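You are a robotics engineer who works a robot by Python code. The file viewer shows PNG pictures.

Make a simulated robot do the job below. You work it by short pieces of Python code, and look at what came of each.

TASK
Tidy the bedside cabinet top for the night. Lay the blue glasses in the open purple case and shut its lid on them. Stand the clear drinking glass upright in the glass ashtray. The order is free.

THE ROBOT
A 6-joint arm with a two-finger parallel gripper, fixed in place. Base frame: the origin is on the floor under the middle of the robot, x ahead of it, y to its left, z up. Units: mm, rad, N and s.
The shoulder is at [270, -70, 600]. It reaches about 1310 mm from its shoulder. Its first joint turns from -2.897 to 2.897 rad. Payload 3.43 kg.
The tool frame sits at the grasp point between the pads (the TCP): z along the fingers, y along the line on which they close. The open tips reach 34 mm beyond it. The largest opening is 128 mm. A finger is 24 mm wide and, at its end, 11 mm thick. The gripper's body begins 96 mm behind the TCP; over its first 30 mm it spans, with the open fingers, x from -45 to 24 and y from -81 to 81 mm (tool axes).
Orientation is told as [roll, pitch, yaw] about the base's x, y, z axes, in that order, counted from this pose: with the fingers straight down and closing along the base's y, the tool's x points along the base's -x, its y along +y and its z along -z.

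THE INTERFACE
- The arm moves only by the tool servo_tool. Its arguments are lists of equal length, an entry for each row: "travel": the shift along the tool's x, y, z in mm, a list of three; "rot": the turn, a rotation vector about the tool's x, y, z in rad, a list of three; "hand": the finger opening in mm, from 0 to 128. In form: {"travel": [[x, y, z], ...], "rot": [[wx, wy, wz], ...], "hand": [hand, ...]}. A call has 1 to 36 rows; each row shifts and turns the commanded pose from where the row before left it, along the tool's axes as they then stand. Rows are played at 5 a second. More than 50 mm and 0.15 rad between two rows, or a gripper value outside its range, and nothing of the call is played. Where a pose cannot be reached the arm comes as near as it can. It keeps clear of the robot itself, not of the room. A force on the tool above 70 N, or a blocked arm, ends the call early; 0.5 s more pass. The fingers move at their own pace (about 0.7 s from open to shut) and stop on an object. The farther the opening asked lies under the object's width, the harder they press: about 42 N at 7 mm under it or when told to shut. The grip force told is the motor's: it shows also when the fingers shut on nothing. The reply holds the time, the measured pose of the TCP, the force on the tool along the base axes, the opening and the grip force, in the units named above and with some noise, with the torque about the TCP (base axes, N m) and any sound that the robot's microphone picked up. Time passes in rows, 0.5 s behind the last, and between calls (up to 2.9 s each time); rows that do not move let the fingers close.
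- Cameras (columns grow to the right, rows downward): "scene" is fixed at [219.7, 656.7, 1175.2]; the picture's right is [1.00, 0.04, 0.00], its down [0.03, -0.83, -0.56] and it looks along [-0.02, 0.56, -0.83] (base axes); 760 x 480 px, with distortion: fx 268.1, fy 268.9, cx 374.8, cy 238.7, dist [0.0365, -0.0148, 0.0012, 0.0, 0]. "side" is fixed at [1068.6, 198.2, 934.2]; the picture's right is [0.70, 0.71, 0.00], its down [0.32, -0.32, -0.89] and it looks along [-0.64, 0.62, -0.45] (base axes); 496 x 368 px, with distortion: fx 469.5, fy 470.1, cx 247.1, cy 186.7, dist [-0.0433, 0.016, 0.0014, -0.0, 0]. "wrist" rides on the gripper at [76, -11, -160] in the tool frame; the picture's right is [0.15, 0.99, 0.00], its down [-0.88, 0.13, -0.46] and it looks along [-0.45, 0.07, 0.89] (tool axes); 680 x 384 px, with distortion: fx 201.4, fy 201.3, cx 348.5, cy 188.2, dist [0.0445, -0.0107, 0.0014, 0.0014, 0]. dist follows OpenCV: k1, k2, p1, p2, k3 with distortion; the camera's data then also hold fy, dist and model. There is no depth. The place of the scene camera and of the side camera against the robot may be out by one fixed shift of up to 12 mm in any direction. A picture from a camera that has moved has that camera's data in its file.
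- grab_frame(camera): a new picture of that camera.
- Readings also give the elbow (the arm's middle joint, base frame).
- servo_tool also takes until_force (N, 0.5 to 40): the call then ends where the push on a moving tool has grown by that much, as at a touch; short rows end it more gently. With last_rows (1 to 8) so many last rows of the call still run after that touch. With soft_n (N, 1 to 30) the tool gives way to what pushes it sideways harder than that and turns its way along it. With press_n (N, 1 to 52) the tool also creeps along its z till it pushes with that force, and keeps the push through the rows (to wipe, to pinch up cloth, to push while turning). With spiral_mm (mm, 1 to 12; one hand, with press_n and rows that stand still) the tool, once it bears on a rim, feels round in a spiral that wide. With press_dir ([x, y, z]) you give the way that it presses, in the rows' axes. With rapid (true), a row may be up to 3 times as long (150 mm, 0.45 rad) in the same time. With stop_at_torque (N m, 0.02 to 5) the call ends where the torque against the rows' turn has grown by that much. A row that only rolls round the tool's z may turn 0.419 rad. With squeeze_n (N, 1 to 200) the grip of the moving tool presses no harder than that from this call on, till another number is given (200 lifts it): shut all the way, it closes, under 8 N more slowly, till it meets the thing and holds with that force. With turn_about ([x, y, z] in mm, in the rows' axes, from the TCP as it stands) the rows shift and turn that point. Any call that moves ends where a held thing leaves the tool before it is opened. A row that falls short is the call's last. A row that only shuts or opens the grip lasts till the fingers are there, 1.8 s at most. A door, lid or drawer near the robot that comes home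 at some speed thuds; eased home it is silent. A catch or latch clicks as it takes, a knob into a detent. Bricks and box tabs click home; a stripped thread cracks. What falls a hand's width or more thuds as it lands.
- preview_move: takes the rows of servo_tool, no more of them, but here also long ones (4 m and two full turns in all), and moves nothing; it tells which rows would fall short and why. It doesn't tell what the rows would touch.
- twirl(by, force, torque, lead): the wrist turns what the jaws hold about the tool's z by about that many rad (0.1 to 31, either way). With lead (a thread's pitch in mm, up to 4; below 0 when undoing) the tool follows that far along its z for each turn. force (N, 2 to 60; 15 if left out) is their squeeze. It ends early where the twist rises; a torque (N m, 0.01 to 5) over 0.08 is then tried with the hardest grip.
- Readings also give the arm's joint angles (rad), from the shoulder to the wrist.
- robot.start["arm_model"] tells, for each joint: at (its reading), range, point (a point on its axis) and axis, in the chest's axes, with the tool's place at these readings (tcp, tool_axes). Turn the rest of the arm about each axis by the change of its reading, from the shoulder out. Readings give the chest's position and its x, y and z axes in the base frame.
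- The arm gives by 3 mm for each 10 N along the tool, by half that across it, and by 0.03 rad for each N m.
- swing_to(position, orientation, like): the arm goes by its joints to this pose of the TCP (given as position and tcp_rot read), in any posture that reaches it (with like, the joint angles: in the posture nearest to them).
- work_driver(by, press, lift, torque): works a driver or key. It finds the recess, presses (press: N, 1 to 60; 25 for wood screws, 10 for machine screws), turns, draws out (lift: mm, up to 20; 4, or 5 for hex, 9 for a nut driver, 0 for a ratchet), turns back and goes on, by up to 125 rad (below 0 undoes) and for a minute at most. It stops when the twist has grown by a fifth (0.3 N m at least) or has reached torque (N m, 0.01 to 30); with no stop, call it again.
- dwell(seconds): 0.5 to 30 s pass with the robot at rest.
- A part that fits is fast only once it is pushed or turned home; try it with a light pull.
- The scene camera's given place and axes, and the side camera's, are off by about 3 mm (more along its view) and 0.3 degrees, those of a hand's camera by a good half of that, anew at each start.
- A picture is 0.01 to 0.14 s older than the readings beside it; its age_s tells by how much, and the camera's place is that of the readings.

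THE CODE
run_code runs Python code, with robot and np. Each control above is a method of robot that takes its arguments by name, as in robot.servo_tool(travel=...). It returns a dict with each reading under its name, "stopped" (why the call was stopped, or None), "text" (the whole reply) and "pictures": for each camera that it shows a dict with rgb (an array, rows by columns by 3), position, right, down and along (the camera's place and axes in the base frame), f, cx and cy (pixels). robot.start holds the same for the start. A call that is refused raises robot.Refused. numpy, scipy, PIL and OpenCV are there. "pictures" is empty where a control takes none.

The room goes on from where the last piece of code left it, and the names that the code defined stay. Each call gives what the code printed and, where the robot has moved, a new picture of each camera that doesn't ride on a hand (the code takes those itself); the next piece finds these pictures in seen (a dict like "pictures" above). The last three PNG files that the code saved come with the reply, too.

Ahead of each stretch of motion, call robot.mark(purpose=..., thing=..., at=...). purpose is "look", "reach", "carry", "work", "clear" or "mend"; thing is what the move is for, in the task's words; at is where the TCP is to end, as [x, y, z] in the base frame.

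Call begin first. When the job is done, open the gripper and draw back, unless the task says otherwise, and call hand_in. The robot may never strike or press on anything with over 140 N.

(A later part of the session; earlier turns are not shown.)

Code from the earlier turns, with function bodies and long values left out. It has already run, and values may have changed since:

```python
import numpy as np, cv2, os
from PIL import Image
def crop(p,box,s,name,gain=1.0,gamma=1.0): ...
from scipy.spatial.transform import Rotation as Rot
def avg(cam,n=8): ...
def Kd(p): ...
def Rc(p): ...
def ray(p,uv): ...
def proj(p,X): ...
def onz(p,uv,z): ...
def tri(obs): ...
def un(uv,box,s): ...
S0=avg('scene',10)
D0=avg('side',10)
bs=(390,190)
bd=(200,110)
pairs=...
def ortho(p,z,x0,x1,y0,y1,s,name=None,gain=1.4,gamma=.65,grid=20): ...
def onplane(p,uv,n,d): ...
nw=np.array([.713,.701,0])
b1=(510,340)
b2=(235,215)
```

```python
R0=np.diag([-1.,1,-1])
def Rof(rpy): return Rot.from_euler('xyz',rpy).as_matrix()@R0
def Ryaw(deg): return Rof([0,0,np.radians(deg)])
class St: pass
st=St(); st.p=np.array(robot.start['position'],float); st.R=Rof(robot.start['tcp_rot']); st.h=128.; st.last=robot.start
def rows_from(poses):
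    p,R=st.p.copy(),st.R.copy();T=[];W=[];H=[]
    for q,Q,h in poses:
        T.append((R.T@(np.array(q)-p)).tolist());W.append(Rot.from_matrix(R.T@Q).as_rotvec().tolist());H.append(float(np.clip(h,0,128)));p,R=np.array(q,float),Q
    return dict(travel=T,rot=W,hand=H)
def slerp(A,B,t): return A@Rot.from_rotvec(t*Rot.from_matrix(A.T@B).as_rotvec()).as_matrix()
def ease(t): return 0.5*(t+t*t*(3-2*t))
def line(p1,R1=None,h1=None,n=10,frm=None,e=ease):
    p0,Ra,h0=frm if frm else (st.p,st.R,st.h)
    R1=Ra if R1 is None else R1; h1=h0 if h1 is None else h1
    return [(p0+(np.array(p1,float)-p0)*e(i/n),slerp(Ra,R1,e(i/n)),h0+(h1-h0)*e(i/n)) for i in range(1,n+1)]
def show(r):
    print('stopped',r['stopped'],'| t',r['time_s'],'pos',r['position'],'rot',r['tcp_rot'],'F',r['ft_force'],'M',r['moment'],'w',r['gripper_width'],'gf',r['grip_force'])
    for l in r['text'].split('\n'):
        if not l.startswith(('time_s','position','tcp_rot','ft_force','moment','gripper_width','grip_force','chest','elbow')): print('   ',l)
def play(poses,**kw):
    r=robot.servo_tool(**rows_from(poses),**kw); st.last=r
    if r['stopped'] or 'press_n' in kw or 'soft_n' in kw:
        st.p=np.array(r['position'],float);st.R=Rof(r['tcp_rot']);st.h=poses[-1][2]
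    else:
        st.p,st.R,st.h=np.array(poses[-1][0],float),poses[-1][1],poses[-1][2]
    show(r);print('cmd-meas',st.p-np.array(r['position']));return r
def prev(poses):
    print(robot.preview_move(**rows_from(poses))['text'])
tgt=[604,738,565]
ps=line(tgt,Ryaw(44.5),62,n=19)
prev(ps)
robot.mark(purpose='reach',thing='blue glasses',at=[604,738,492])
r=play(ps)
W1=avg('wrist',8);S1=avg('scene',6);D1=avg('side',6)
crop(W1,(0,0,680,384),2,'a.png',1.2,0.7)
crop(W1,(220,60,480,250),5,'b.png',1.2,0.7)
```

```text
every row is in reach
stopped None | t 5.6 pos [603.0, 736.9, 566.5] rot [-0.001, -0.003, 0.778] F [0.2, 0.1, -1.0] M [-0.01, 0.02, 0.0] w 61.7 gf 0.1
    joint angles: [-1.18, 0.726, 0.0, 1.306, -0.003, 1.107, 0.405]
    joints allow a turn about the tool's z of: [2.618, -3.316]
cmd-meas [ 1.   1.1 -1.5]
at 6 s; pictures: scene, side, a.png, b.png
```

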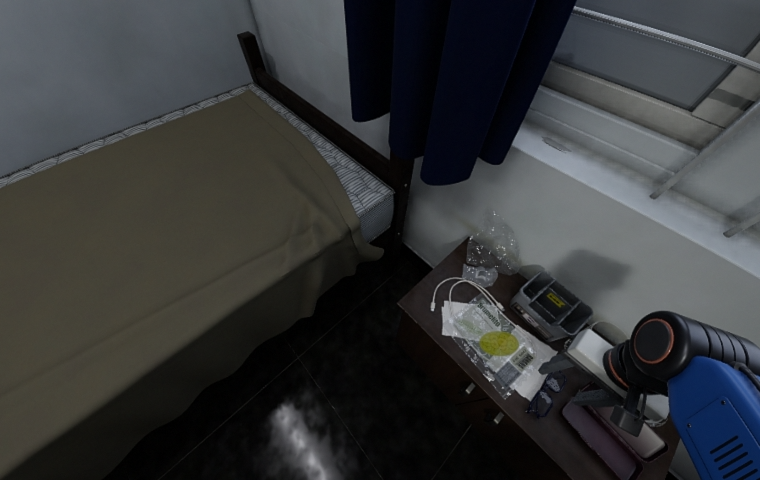

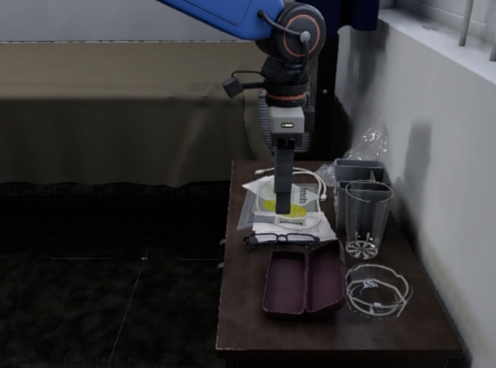

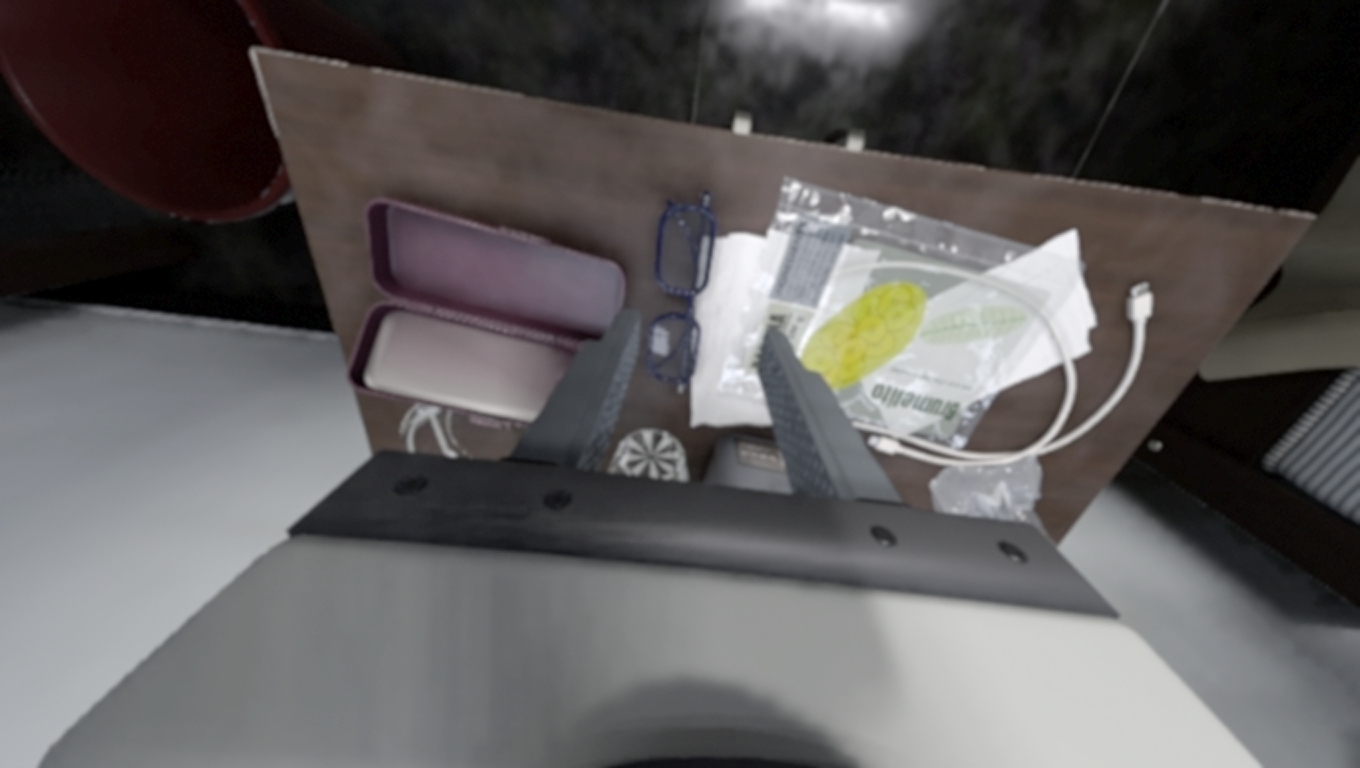

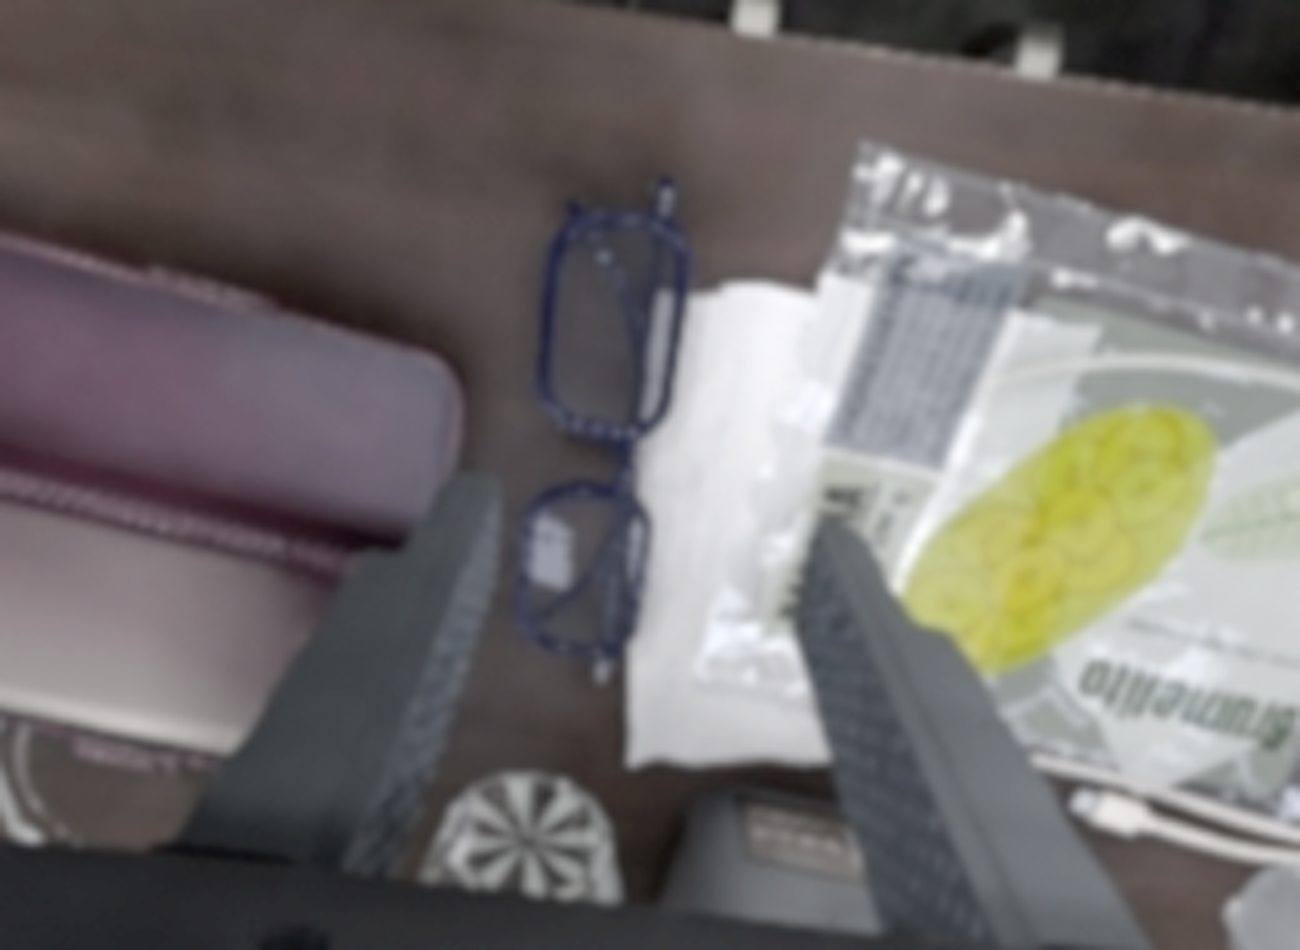

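```python
def pose(r): return np.array(r['position'],float),Rof(r['tcp_rot'])
def finger_lines(p,R,w):
    L=[]
    for sg in (1,-1):
        c=[np.array([x,sg*(w/2+t),z]) for z in (34,0) for x,t in ((-12,0),(12,0),(12,11),(-12,11))]
        for i in range(4):
            L+= [(c[i],c[(i+1)%4]),(c[i],c[i+4])]
    return [(p+R@a,p+R@b) for a,b in L]
def overlay(P,box,s,lines=(),pts=(),name=None,gain=1.4,gamma=.65,col=(255,0,0)):
    x0,y0,x1,y1=box
    c=np.clip(P['rgb'][y0:y1,x0:x1]/255*gain,0,1)**gamma
    c=cv2.resize((c*255).astype(np.uint8),None,fx=s,fy=s,interpolation=cv2.INTER_CUBIC).copy()
    f=lambda X:((proj(P,X)-[x0,y0]+.5)*s-.5)
    for L in lines:
        u=f(np.array(L)); cv2.polylines(c,[np.round(u*8).astype(np.int32)],False,col,1,cv2.LINE_AA,3)
    for X in pts:
        u=f(X)[0]; cv2.circle(c,(int(u[0]),int(u[1])),3,(0,255,0),-1)
    if name: Image.fromarray(c).save(name)
    return c
r1=r;p1,Rr1=pose(r1);FL=finger_lines(p1,Rr1,61.7)
overlay(D1,(255,165,315,225),16,FL,name='a.png')
overlay(S1,(530,335,620,425),12,FL,name='b.png',gain=2)
overlay(W1,(270,130,430,220),8,FL,name='c.png',gain=1.3)
```

```text
at 6 s; pictures: a.png, b.png, c.png
```

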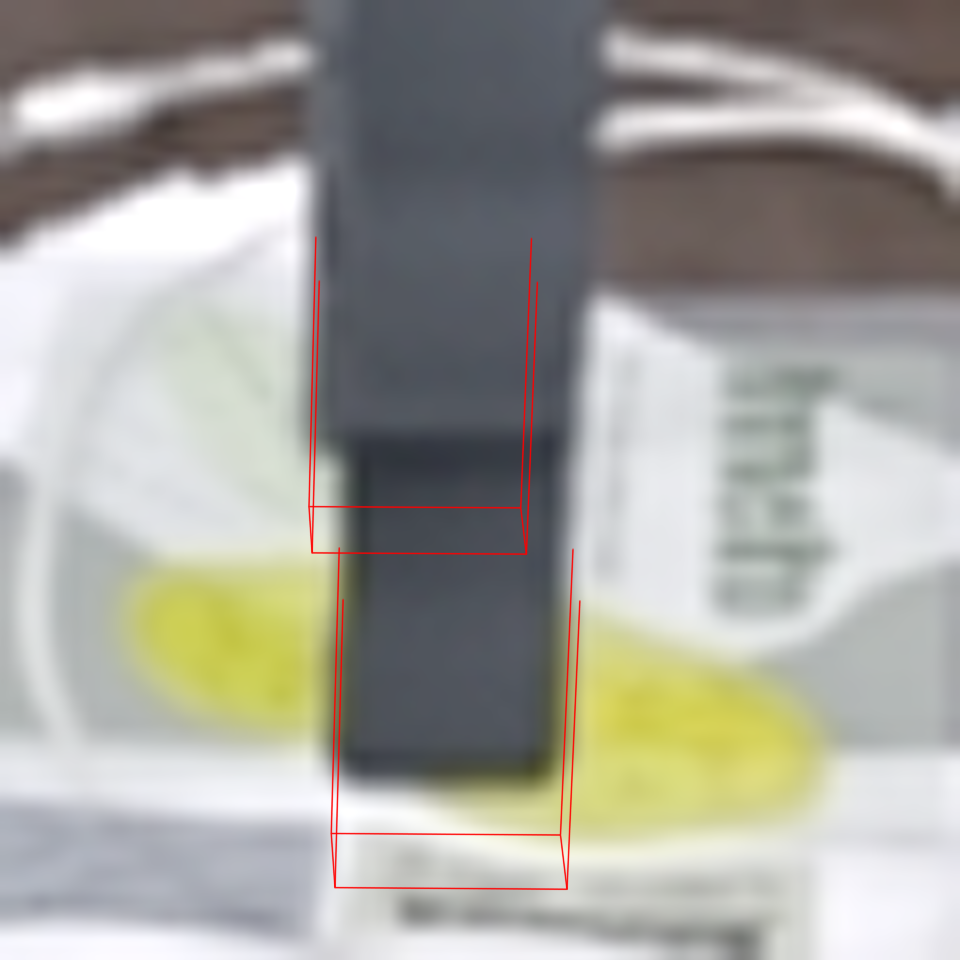

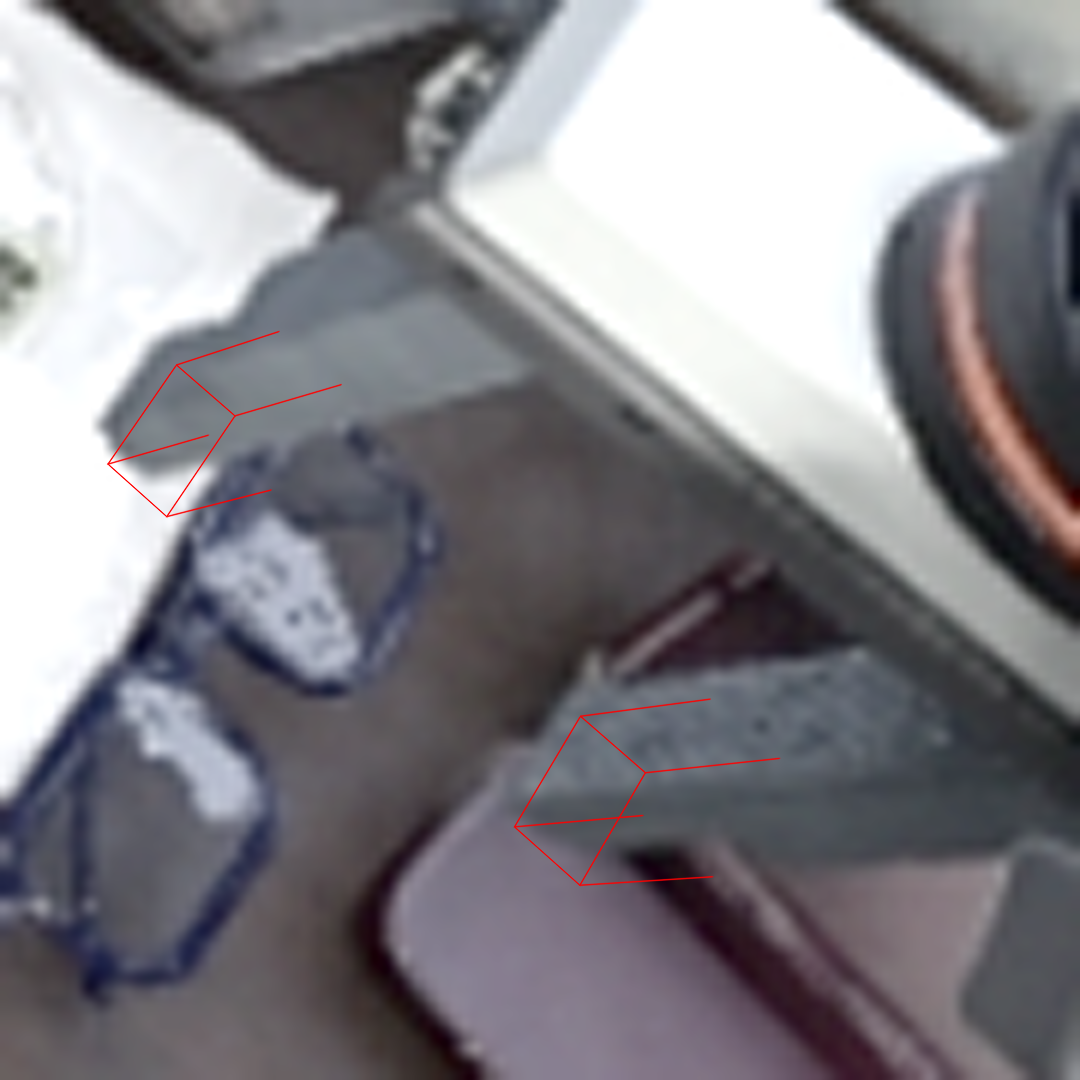

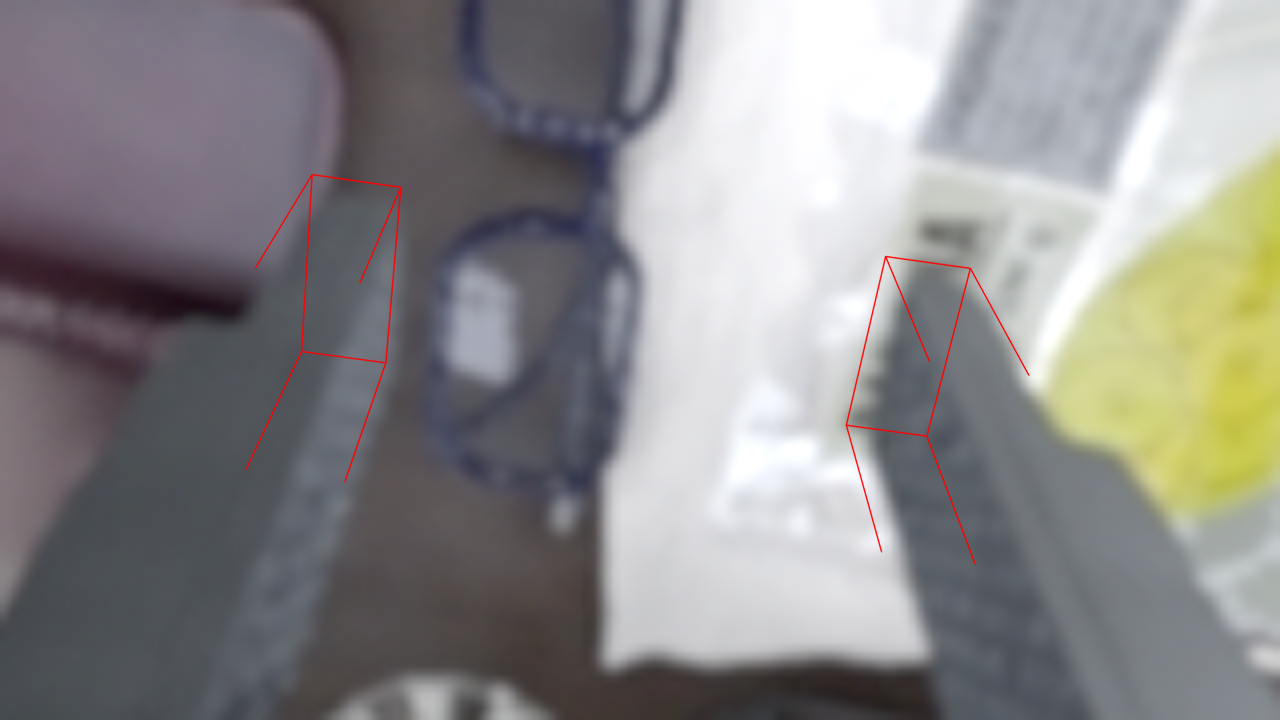

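```python
from scipy.optimize import least_squares
p0_,R0_=pose(robot.start)
T0=lambda v:p0_+R0_@np.array(v,float); T1=lambda v:p1+Rr1@np.array(v,float)
w1=61.7/2;w0=64
known=[('side',D1,T1([11.5,-w1-10.5,34]),un((335,782),(255,165),16)),('side',D1,T1([-11.5,-w1-10.5,34]),un((555,782),(255,165),16)),
('scene',S1,T1([11.5,w1+10.5,34]),un((102,428),(530,335),12)),('scene',S1,T1([11.5,w1,34]),un((157,478),(530,335),12)),('scene',S1,T1([11.5,-w1,34]),un((500,790),(530,335),12)),
('side',D0,T0([0,-w0-5.5,34]),un((398,506),(40,0),8)),('side',D0,T0([0,w0+5.5,34]),un((797,438),(40,0),8)),
('scene',S0,T0([-11.5,-w0,34]),un((587,820),(130,200),5)),('scene',S0,T0([-11.5,-w0-10.5,34]),un((574,858),(130,200),5)),('scene',S0,T0([-11.5,w0+10.5,34]),un((696,438),(130,200),5)),('scene',S0,T0([11.5,w0,34]),un((632,446),(130,200),5)),
('wrist',W1,T1([11.5,-w1-5.3,34]),un((364,188),(270,130),8)),('wrist',W1,T1([11.5,w1+5.3,34]),un((935,268),(270,130),8))]
bw=(220,60)
feat={
'tblFL':[('scene',S0,un((29,456),bs,4)),('side',D0,un((130,203),bd,4)),('wrist',W1,un((1317,214),(0,0),2))],
'tblFR':[('side',D0,un((62,958),bd,4)),('wrist',W1,un((250,47),(0,0),2))],
'tblBR':[('scene',S0,un((1213,852),bs,4)),('side',D0,un((1048,958),bd,4))],
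'glassbot':[('scene',S0,un((793,132),(510,340),12)),('side',D0,un((747,558),(255,170),7)),('wrist',W1,un((527,843),bw,5))],
'paper':[('scene',S0,un((578,135),(510,340),12)),('wrist',W1,un((626,768),bw,5))],
'hL':[('scene',S0,un((212,865),(510,340),12)),('side',D0,un((113,310),(235,215),12)),('wrist',W1,un((667,187),bw,5))],
'hR':[('scene',S0,un((572,325),(510,340),12)),('side',D0,un((995,290),(235,215),12)),('wrist',W1,un((601,672),bw,5))],
'tipL':[('scene',S0,un((335,937),(510,340),12)),('side',D0,un((158,420),(235,215),12)),('wrist',W1,un((574,205),bw,5))],
'bridge':[('scene',S0,un((412,568),(510,340),12)),('side',D0,un((565,245),(235,215),12)),('wrist',W1,un((625,462),bw,5))],
'plug1':[('scene',S0,un((170,485),bs,4)),('side',D0,un((219,253),bd,4)),('wrist',W1,un((1139,283),(0,0),2))],
'plug2':[('scene',S0,un((457,483),bs,4)),('side',D0,un((494,362),bd,4)),('wrist',W1,un((1072,802),bw,5))],
}
names=list(feat)
def corr(cam,P,x):
    i={'scene':3,'side':9,'wrist':15}[cam];Q=dict(P);R=Rc(P)
    Q['position']=np.array(P['position'])+R.T@x[i:i+3]+(x[:3] if cam!='wrist' else 0)
    R2=Rot.from_rotvec(x[i+3:i+6]).as_matrix()@R;Q['right'],Q['down'],Q['along']=R2
    return Q
def res(x):
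    e=[x[:3]/7]
    for i,sp,sr in ((3,2,.003),(9,2,.003),(15,1,.002)): e+=[x[i:i+3]/(sp*np.array([1,1,1.6])),x[i+3:i+6]/sr]
    for cam,P,X,uv in known: e.append((proj(corr(cam,P,x),X)[0]-uv)/.6)
    for j,k in enumerate(names):
        X=x[21+3*j:24+3*j]
        for cam,P,uv in feat[k]: e.append((proj(corr(cam,P,x),X)[0]-uv)/.6)
    zt=[x[21+3*names.index(k)+2] for k in ('tblFL','tblFR','tblBR')]
    e.append((np.array(zt)-np.mean(zt))/.3)
    return np.concatenate(e)
x0=np.r_[np.zeros(21),np.concatenate([tri([(P,uv) for c,P,uv in feat[k]])[0] for k in names])]
sol=least_squares(res,x0,loss='soft_l1',x_scale='jac');XC=sol.x
print(XC[:3],[(XC[i:i+3],XC[i+3:i+6]*1000) for i in (3,9,15)])
for j,k in enumerate(names): print(k,XC[21+3*j:24+3*j],[proj(corr(c,P,XC),XC[21+3*j:24+3*j])[0]-uv for c,P,uv in feat[k]])
for cam,P,X,uv in known: print(cam,proj(corr(cam,P,XC),X)[0]-uv)
C=lambda cam,P:corr(cam,P,XC)
ortho(C('wrist',W1),462,520,800,570,870,4,'a.png')
```

```text
[ 2.4 -1.7 -8.2] [(array([-0.3,  0.1, -3.1]), array([-0.2, -3.6,  0.4])), (array([0.7, 1.2, 1.3]), array([ 0.5, -0.2, -0.3])), (array([-0.3, -0.6,  1.8]), array([-2.4,  3.1, -0.6]))]
tblFL [273.4 924.7 448.5] [array([-0.5, -0.6]), array([-0.2,  0. ]), array([-0.3, -0.1])]
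tblFR [714.3 487.1 448.4] [array([ 0.2, -0.1]), array([-0. , -0.1])]
tblBR [946.4 721.5 448.4] [array([ 0.3, -0.1]), array([-0.1, -0.1])]
glassbot [720.4 823.7 449.4] [array([ 0.2, -0.3]), array([ 0.1, -0.1]), array([-0. , -0.5])]
paper [674.9 820.1 450.1] [array([ 0.1, -0.1]), array([ 0. , -0.1])]
hL [561.2 688.6 455.3] [array([ 0.2, -0.5]), array([0.1, 0.1]), array([-0. , -0.3])]
hR [654.9 781.9 460.4] [array([ 0.1, -0.2]), array([ 0.4, -0.2]), array([-0.1, -0.7])]
tipL [582.2 678.1 451. ] [array([ 0.1, -0.1]), array([ 0.4, -0. ]), array([ 0. , -0.3])]
bridge [608.2 735.8 466.4] [array([0.9, 0.4]), array([-0.3,  0.4]), array([1.1, 0.3])]
plug1 [369.9 904.7 452.7] [array([-0.1,  0.2]), array([-0.8,  0.2]), array([0. , 0.5])]
plug2 [565.  916.3 452.3] [array([ 0.2, -0.1]), array([ 0.2, -0.1]), array([ 0.1, -0.3])]
side [-0.4  0.3]
side [-0.2  0.4]
scene [-0.8  0.5]
scene [-0.7  0.5]
scene [-0.3  0.3]
side [ 0.4 -0.2]
side [-0.  -0.3]
scene [-0.2  0.2]
scene [ 0.4 -0.2]
scene [ 0.3 -1.8]
scene [-0.4  1.3]
wrist [-0.2  0.4]
wrist [-0.   0.5]
at 6 s; pictures: a.png
```

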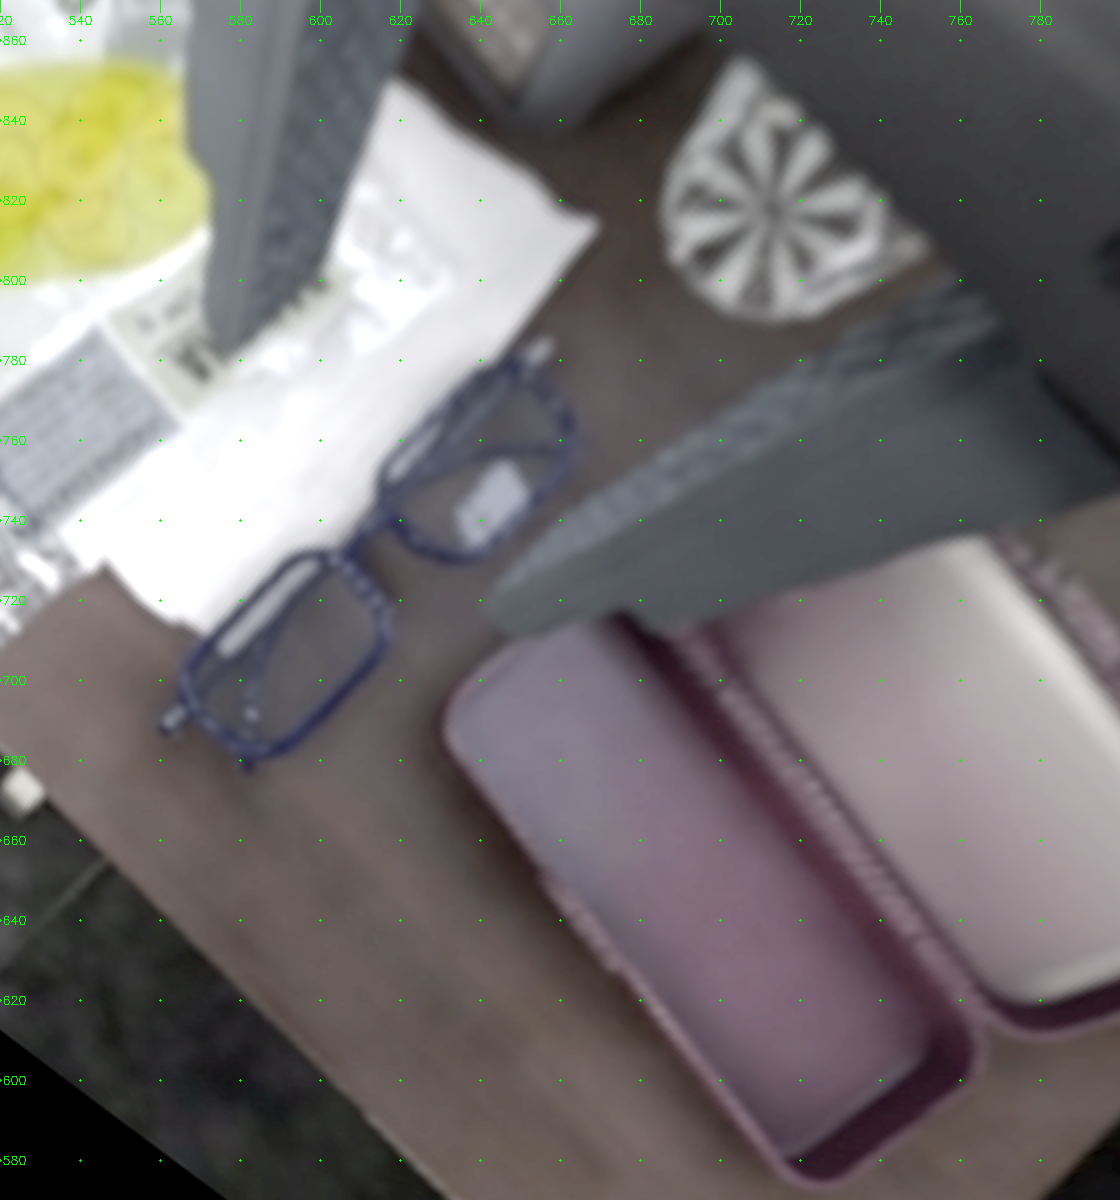

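```python
Sc,Dc,Wc=C('scene',S0),C('side',D0),C('wrist',W1)
def rrect(a,b,r,n=6):
    o=[]
    for cx,cy,t0 in ((a-r,b-r,0),(-a+r,b-r,90),(-a+r,-b+r,180),(a-r,-b+r,270)):
        for t in np.radians(np.linspace(t0,t0+90,n)): o.append((cx+r*np.cos(t),cy+r*np.sin(t)))
    o.append(o[0]);return np.array(o)
def pdist(pts,poly):
    a=poly[:-1][None];b=poly[1:][None];p=np.array(pts)[:,None];d=b-a
    t=np.clip(((p-a)*d).sum(-1)/np.maximum((d*d).sum(-1),1e-9),0,1);return np.linalg.norm(p-a-t[...,None]*d,axis=-1).min(1)
def lenses(x):
    c=x[:3];R=Rot.from_euler('ZYX',x[3:6]).as_matrix();off,a,b,r,wrap=x[6:11];L=[]
    for s in (-1,1):
        q=rrect(a,b,r);u=q[:,0]+s*off;L.append(c+np.c_[u,q[:,1],-wrap*(u/60)**2]@R.T)
    return L
sL=[un(q,(510,340),12) for q in [(270,745),(320,660),(370,605),(420,605),(470,660),(510,740),(490,800),(440,890),(390,917),(330,900),(280,850),(242,790)]]
sR=[un(q,(510,340),12) for q in [(445,470),(490,390),(530,345),(590,365),(640,420),(675,480),(640,560),(590,622),(540,615),(480,575),(440,520)]]
dL=[un(q,(235,215),12) for q in [(250,232),(350,226),(450,224),(505,260),(505,305),(460,342),(350,350),(230,355),(180,325),(165,280),(195,245)]]
dR=[un(q,(235,215),12) for q in [(680,224),(780,230),(880,240),(940,265),(963,310),(935,355),(800,355),(690,340),(632,310),(622,255)]]
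wL=[un(q,bw,5) for q in [(615,218),(665,228),(684,270),(677,330),(668,390),(645,425),(600,432),(558,418),(544,375),(548,310),(556,250),(578,222)]]
wR=[un(q,bw,5) for q in [(590,488),(630,497),(645,525),(640,570),(632,620),(605,652),(565,652),(532,635),(522,590),(527,530),(550,497)]]
def rl(x):
    L=lenses(x);return np.concatenate([pdist(pp,proj(P,L[i])) for P,pl in ((Sc,(sL,sR)),(Dc,(dL,dR)),(Wc,(wL,wR))) for i,pp in enumerate(pl)])
s=least_squares(rl,[615,730,466,np.radians(45),0,0,33,26,16,9,4],loss='soft_l1',f_scale=.5);XL=s.x
print(XL[:3],np.degrees(XL[3:6]),XL[6:],np.abs(s.fun).mean())
L=lenses(XL)
a=overlay(Sc,(515,355,580,425),9,L);b=overlay(Dc,(238,222,326,257),9,L);c=overlay(Wc,(310,88,375,200),6,L)
cv=np.zeros((1000,1200,3),np.uint8);cv[:630,:585]=a;cv[680:995,:792]=b;cv[:672,800:1190]=c;Image.fromarray(cv).save('a.png')
# case
def case_frames(x):
    c=x[:3];yaw=x[3];a=np.array([np.cos(yaw),np.sin(yaw),0]);m=np.array([-np.sin(yaw),np.cos(yaw),0]);return c,a,m
def case_model(x,th=None):
    c,a,m=case_frames(x);A,B,r,th0,g=x[4:9];th=th0 if th is None else th;q=rrect(A,B,r);Z=np.array([0,0,1.])
    base=c+q[:,:1]*a+q[:,1:]*m;h=c+m*(B+g);d=-m*np.cos(th)+Z*np.sin(th)
    lid=h+q[:,:1]*a+(B+g-q[:,1:])*d
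    return base,lid
b1=(550,360);b2=(255,170)
sB=[un(q,b1,8) for q in [(140,335),(185,298),(220,298),(740,850),(715,910),(410,780),(490,870),(150,500),(95,420)]]
sLd=[un(q,b1,8) for q in [(300,195),(370,152),(480,220),(560,300),(760,490),(880,610),(948,690),(900,760),(800,818),(232,270)]]
dB=[un(q,b2,7) for q in [(200,570),(280,576),(135,570),(110,620),(70,850),(57,950),(90,988),(200,1000),(300,1003),(342,970),(350,800),(352,620)]]
dLd=[un(q,b2,7) for q in [(480,530),(560,495),(592,530),(603,700),(613,870),(590,912),(500,955),(400,995),(365,970),(368,800),(375,610)]]
Wq=lambda x,y:proj(Wc,[x,y,462])[0]
oq=lambda u,v:Wq(520+u/4,870-v/4)
wB=[oq(*q) for q in [(450,735),(480,785),(670,1010),(760,1125),(815,1183),(880,1160),(950,1100),(982,1050),(470,670)]]
wLd=[oq(*q) for q in [(1000,1028),(1060,1033),(1110,1020)]]+[un(q,(0,0),2) for q in [(350,372),(362,390),(420,402),(460,410)]]
def rc(x):
    B_,L_=case_model(x);return np.concatenate([pdist(pp,proj(P,M)) for P,pl in ((Sc,(sB,sLd)),(Dc,(dB,dLd)),(Wc,(wB,wLd))) for M,pp in zip((B_,L_),pl)])
s=least_squares(rc,[696,647,468,np.radians(-52),76,28,10,np.radians(148),1.5],loss='soft_l1',f_scale=.5);XK=s.x
print(XK[:3],np.degrees(XK[[3,7]]),XK[[4,5,6,8]],np.abs(s.fun).mean())
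M=case_model(XK)
a=overlay(Sc,(555,370,675,480),5,M);b=overlay(Dc,(255,230,355,325),6,M);c=overlay(Wc,(165,90,325,220),5,M)
cv=np.zeros((1230,1200,3),np.uint8);cv[:550,:600]=a;cv[:570,600:]=b;cv[580:,:800]=c;Image.fromarray(cv).save('b.png')
```

```text
[615.  729.3 467.4] [44.8  0.2 -0.2] [33.5 25.7 16.1 12.5  4.2] 0.2839724097307773
[695.6 648.7 466.1] [-52.  145.9] [77.  29.1 13.3  2.2] 0.4909603904855862
at 6 s; pictures: a.png, b.png
```

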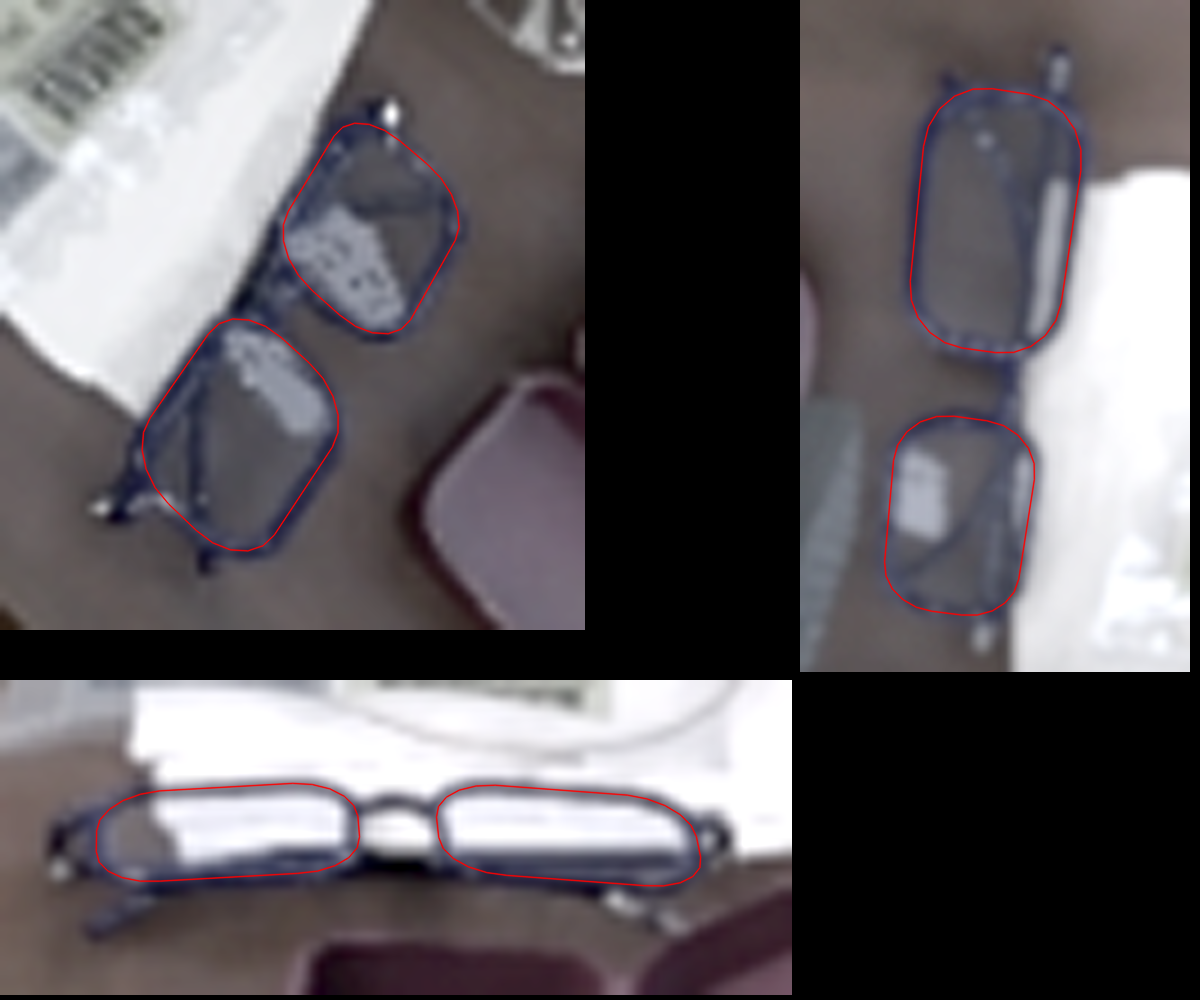

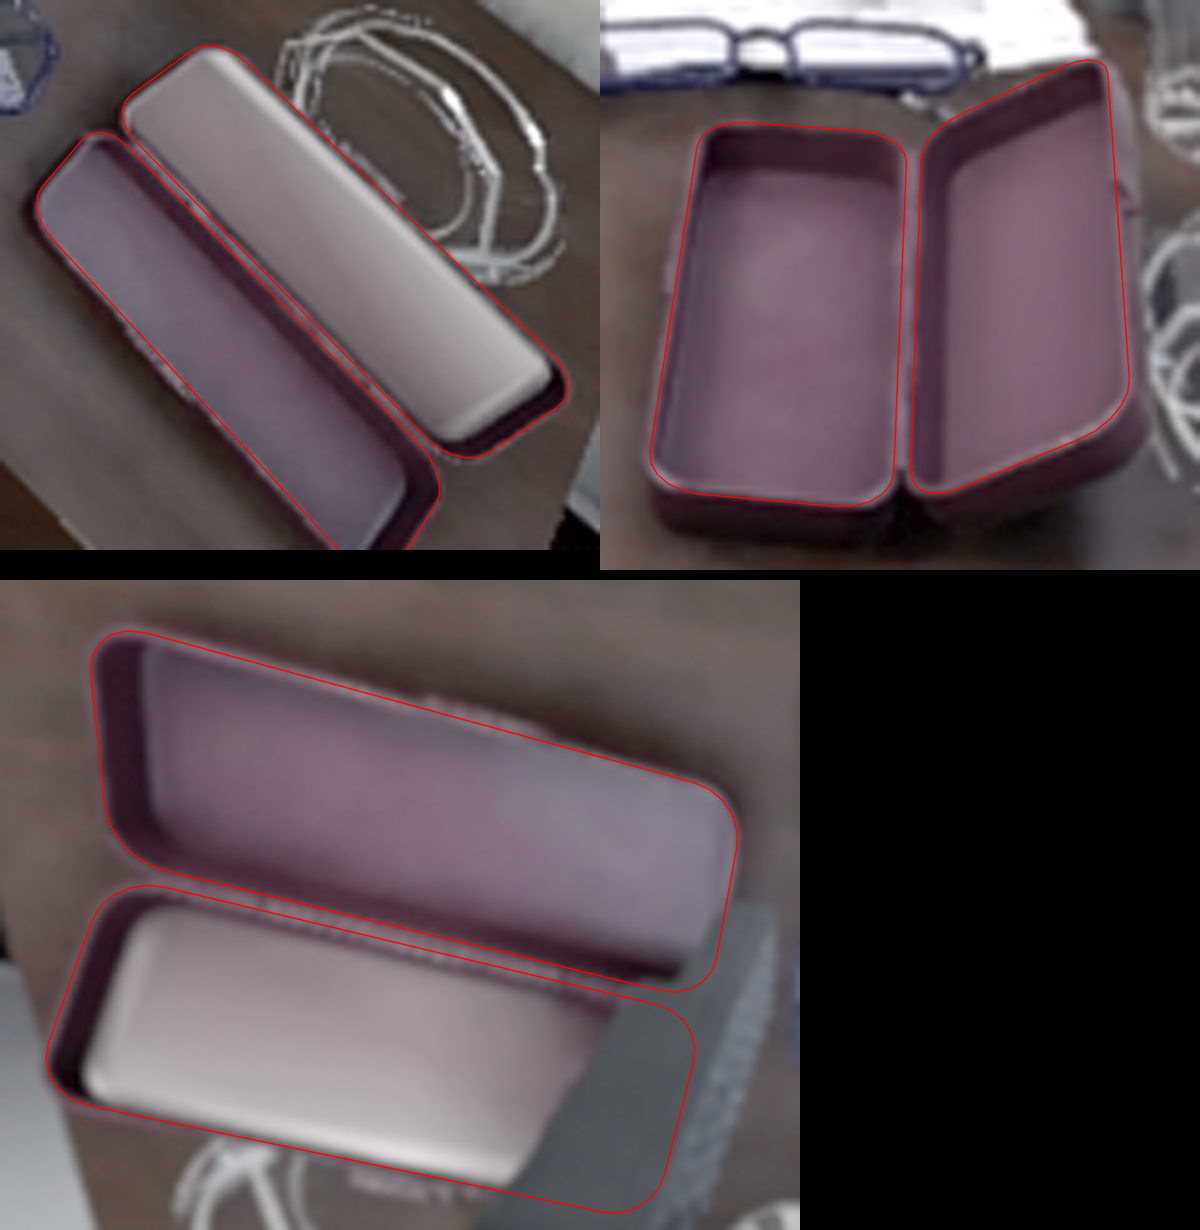

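```python
def avg(cam,n=8):
    ps=[robot.grab_frame(camera=cam)['pictures'][cam] for i in range(n)]
    q=dict(ps[-1]); q['rgb']=np.clip(np.mean([p['rgb'].astype(float) for p in ps],0),0,255).astype(np.uint8)
    for k in ('position','right','down','along'): q[k]=np.mean([p[k] for p in ps],0)
    q['psd']=np.std([p['position'] for p in ps],0)
    return q
st.p=np.array(r1['position'],float);st.R=Rof(r1['tcp_rot'])
robot.mark(purpose='reach',thing='blue glasses',at=[615,729.3,495.5])
r2=play(line([615,729.3,512],Ryaw(44.8),39,n=6))
W2=C('wrist',avg('wrist',8));S2=C('scene',avg('scene',6));D2=C('side',avg('side',6));print(W2['psd'])
p2,R2=pose(r2);FL=finger_lines(p2,R2,r2['gripper_width'])
L=lenses(XL)
overlay(W2,(270,85,430,225),7,FL+L+list(case_model(XK)),name='a.png')
overlay(D2,(238,200,326,265),12,FL+L,name='b.png')
overlay(S2,(515,350,600,430),12,FL+L,name='c.png',gain=2)
```

```text
stopped None | t 7.9 pos [615.5, 728.8, 511.9] rot [-0.002, 0.007, 0.779] F [0.1, 1.1, -0.5] M [-0.01, 0.02, 0.01] w 38.7 gf 0.0
    joint angles: [-1.162, 0.768, 0.0, 1.347, 0.0, 1.03, 0.386]
    joints allow a turn about the tool's z of: [2.618, -3.316]
cmd-meas [-0.5  0.5  0.1]
[0. 0. 0.]
at 8 s; pictures: scene, side, a.png, b.png, c.png
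```

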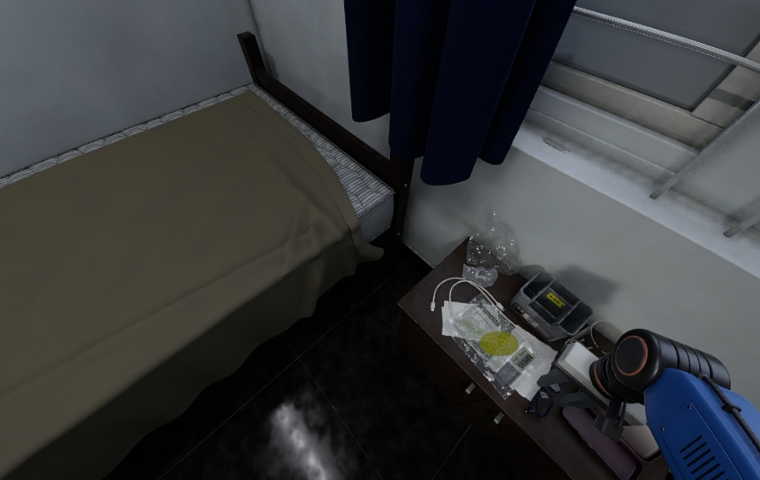

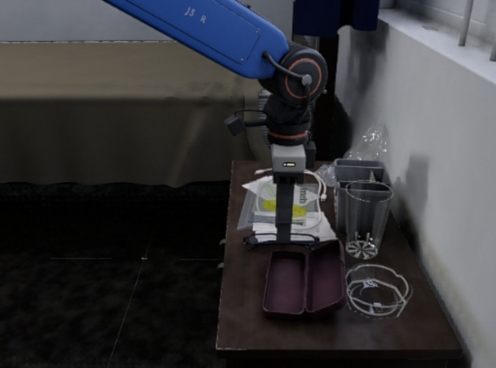

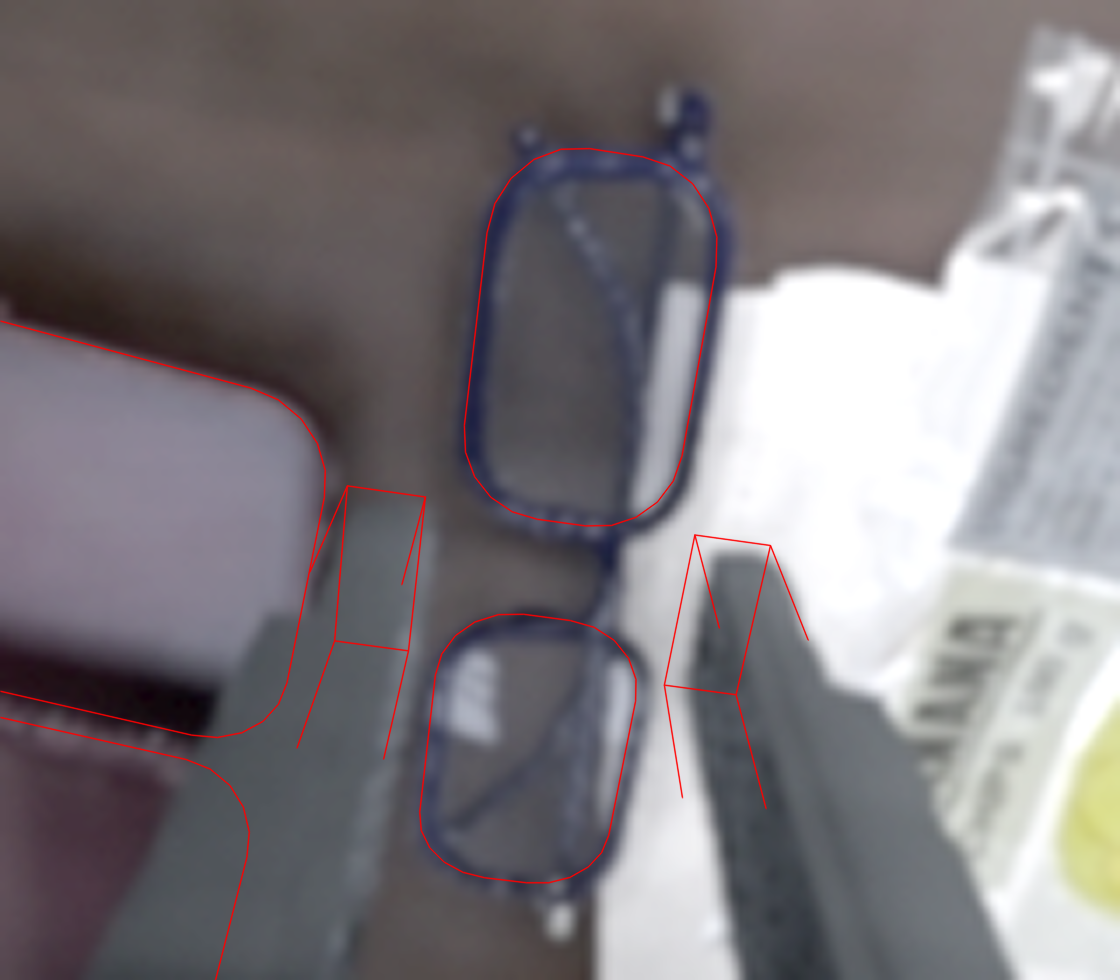

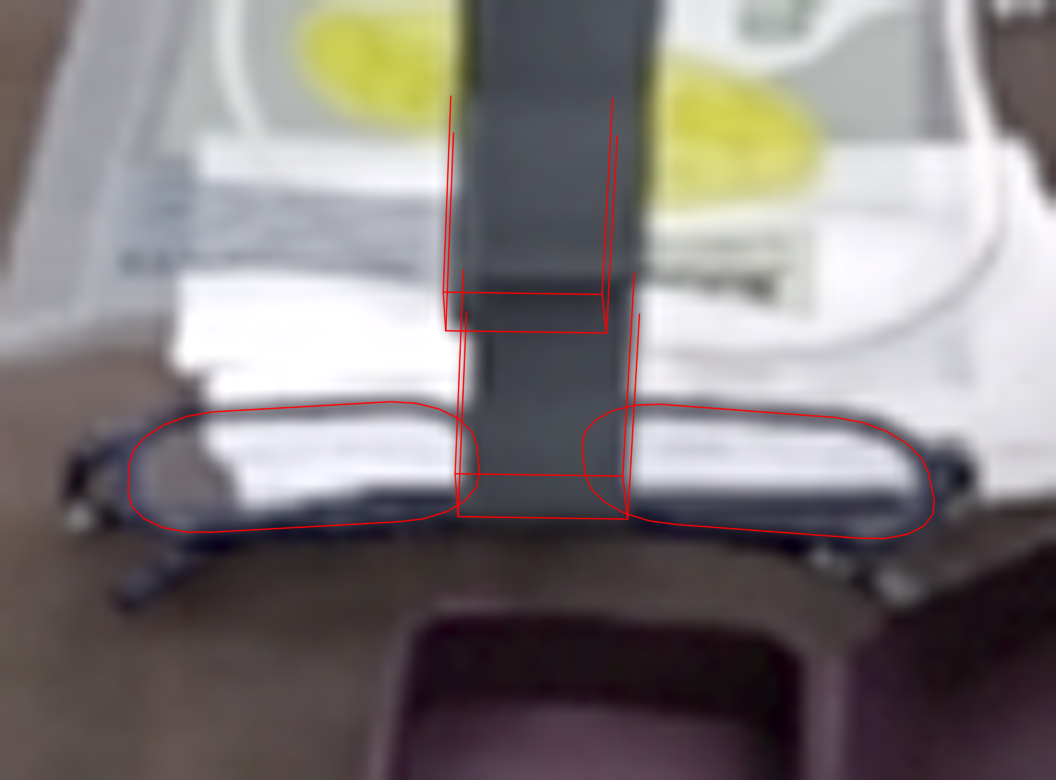

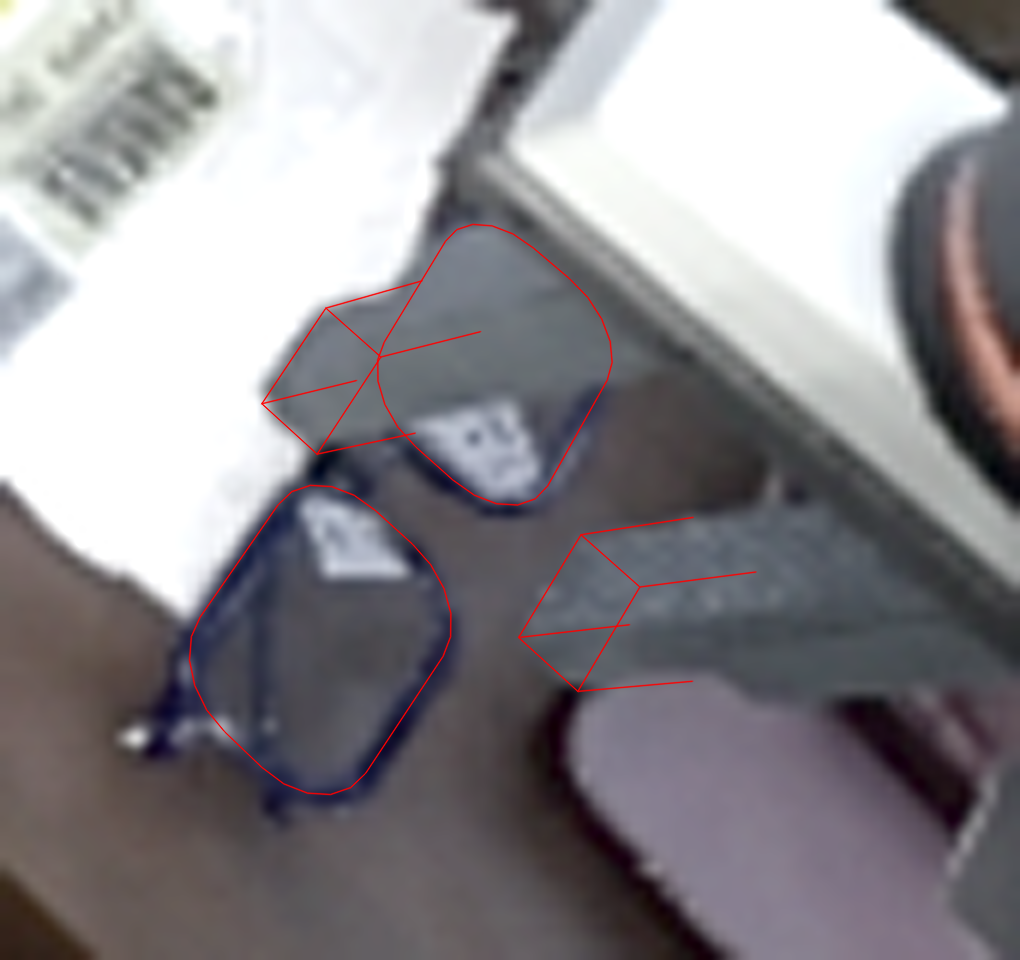

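```python
ps=line([615,729.5,495],None,39,n=4)
ps+=[(ps[-1][0],ps[-1][1],39),(ps[-1][0],ps[-1][1],0),(ps[-1][0],ps[-1][1],0),(ps[-1][0],ps[-1][1],0)]
r3=play(ps,squeeze_n=10)
W3=C('wrist',avg('wrist',8));D3=C('side',avg('side',6))
p3,R3=pose(r3);FL=finger_lines(p3,R3,r3['gripper_width'])
overlay(W3,(270,85,430,235),7,L,name='a.png')
overlay(D3,(238,200,326,265),12,FL+L,name='b.png')
```

```text
stopped None | t 10.9 pos [616.8, 728.3, 494.9] rot [0.0, 0.0, 0.777] F [0.5, 0.5, 0.1] M [0.04, -0.01, -0.02] w 26.4 gf 9.9
    mean force: [0.04, 0.18, 0.44]
    joint angles: [-1.162, 0.778, 0.0, 1.365, 0.0, 0.998, 0.384]
    joints allow a turn about the tool's z of: [2.618, -3.316]
cmd-meas [-1.8  1.2  0.1]
at 11 s; pictures: scene, side, a.png, b.png
```

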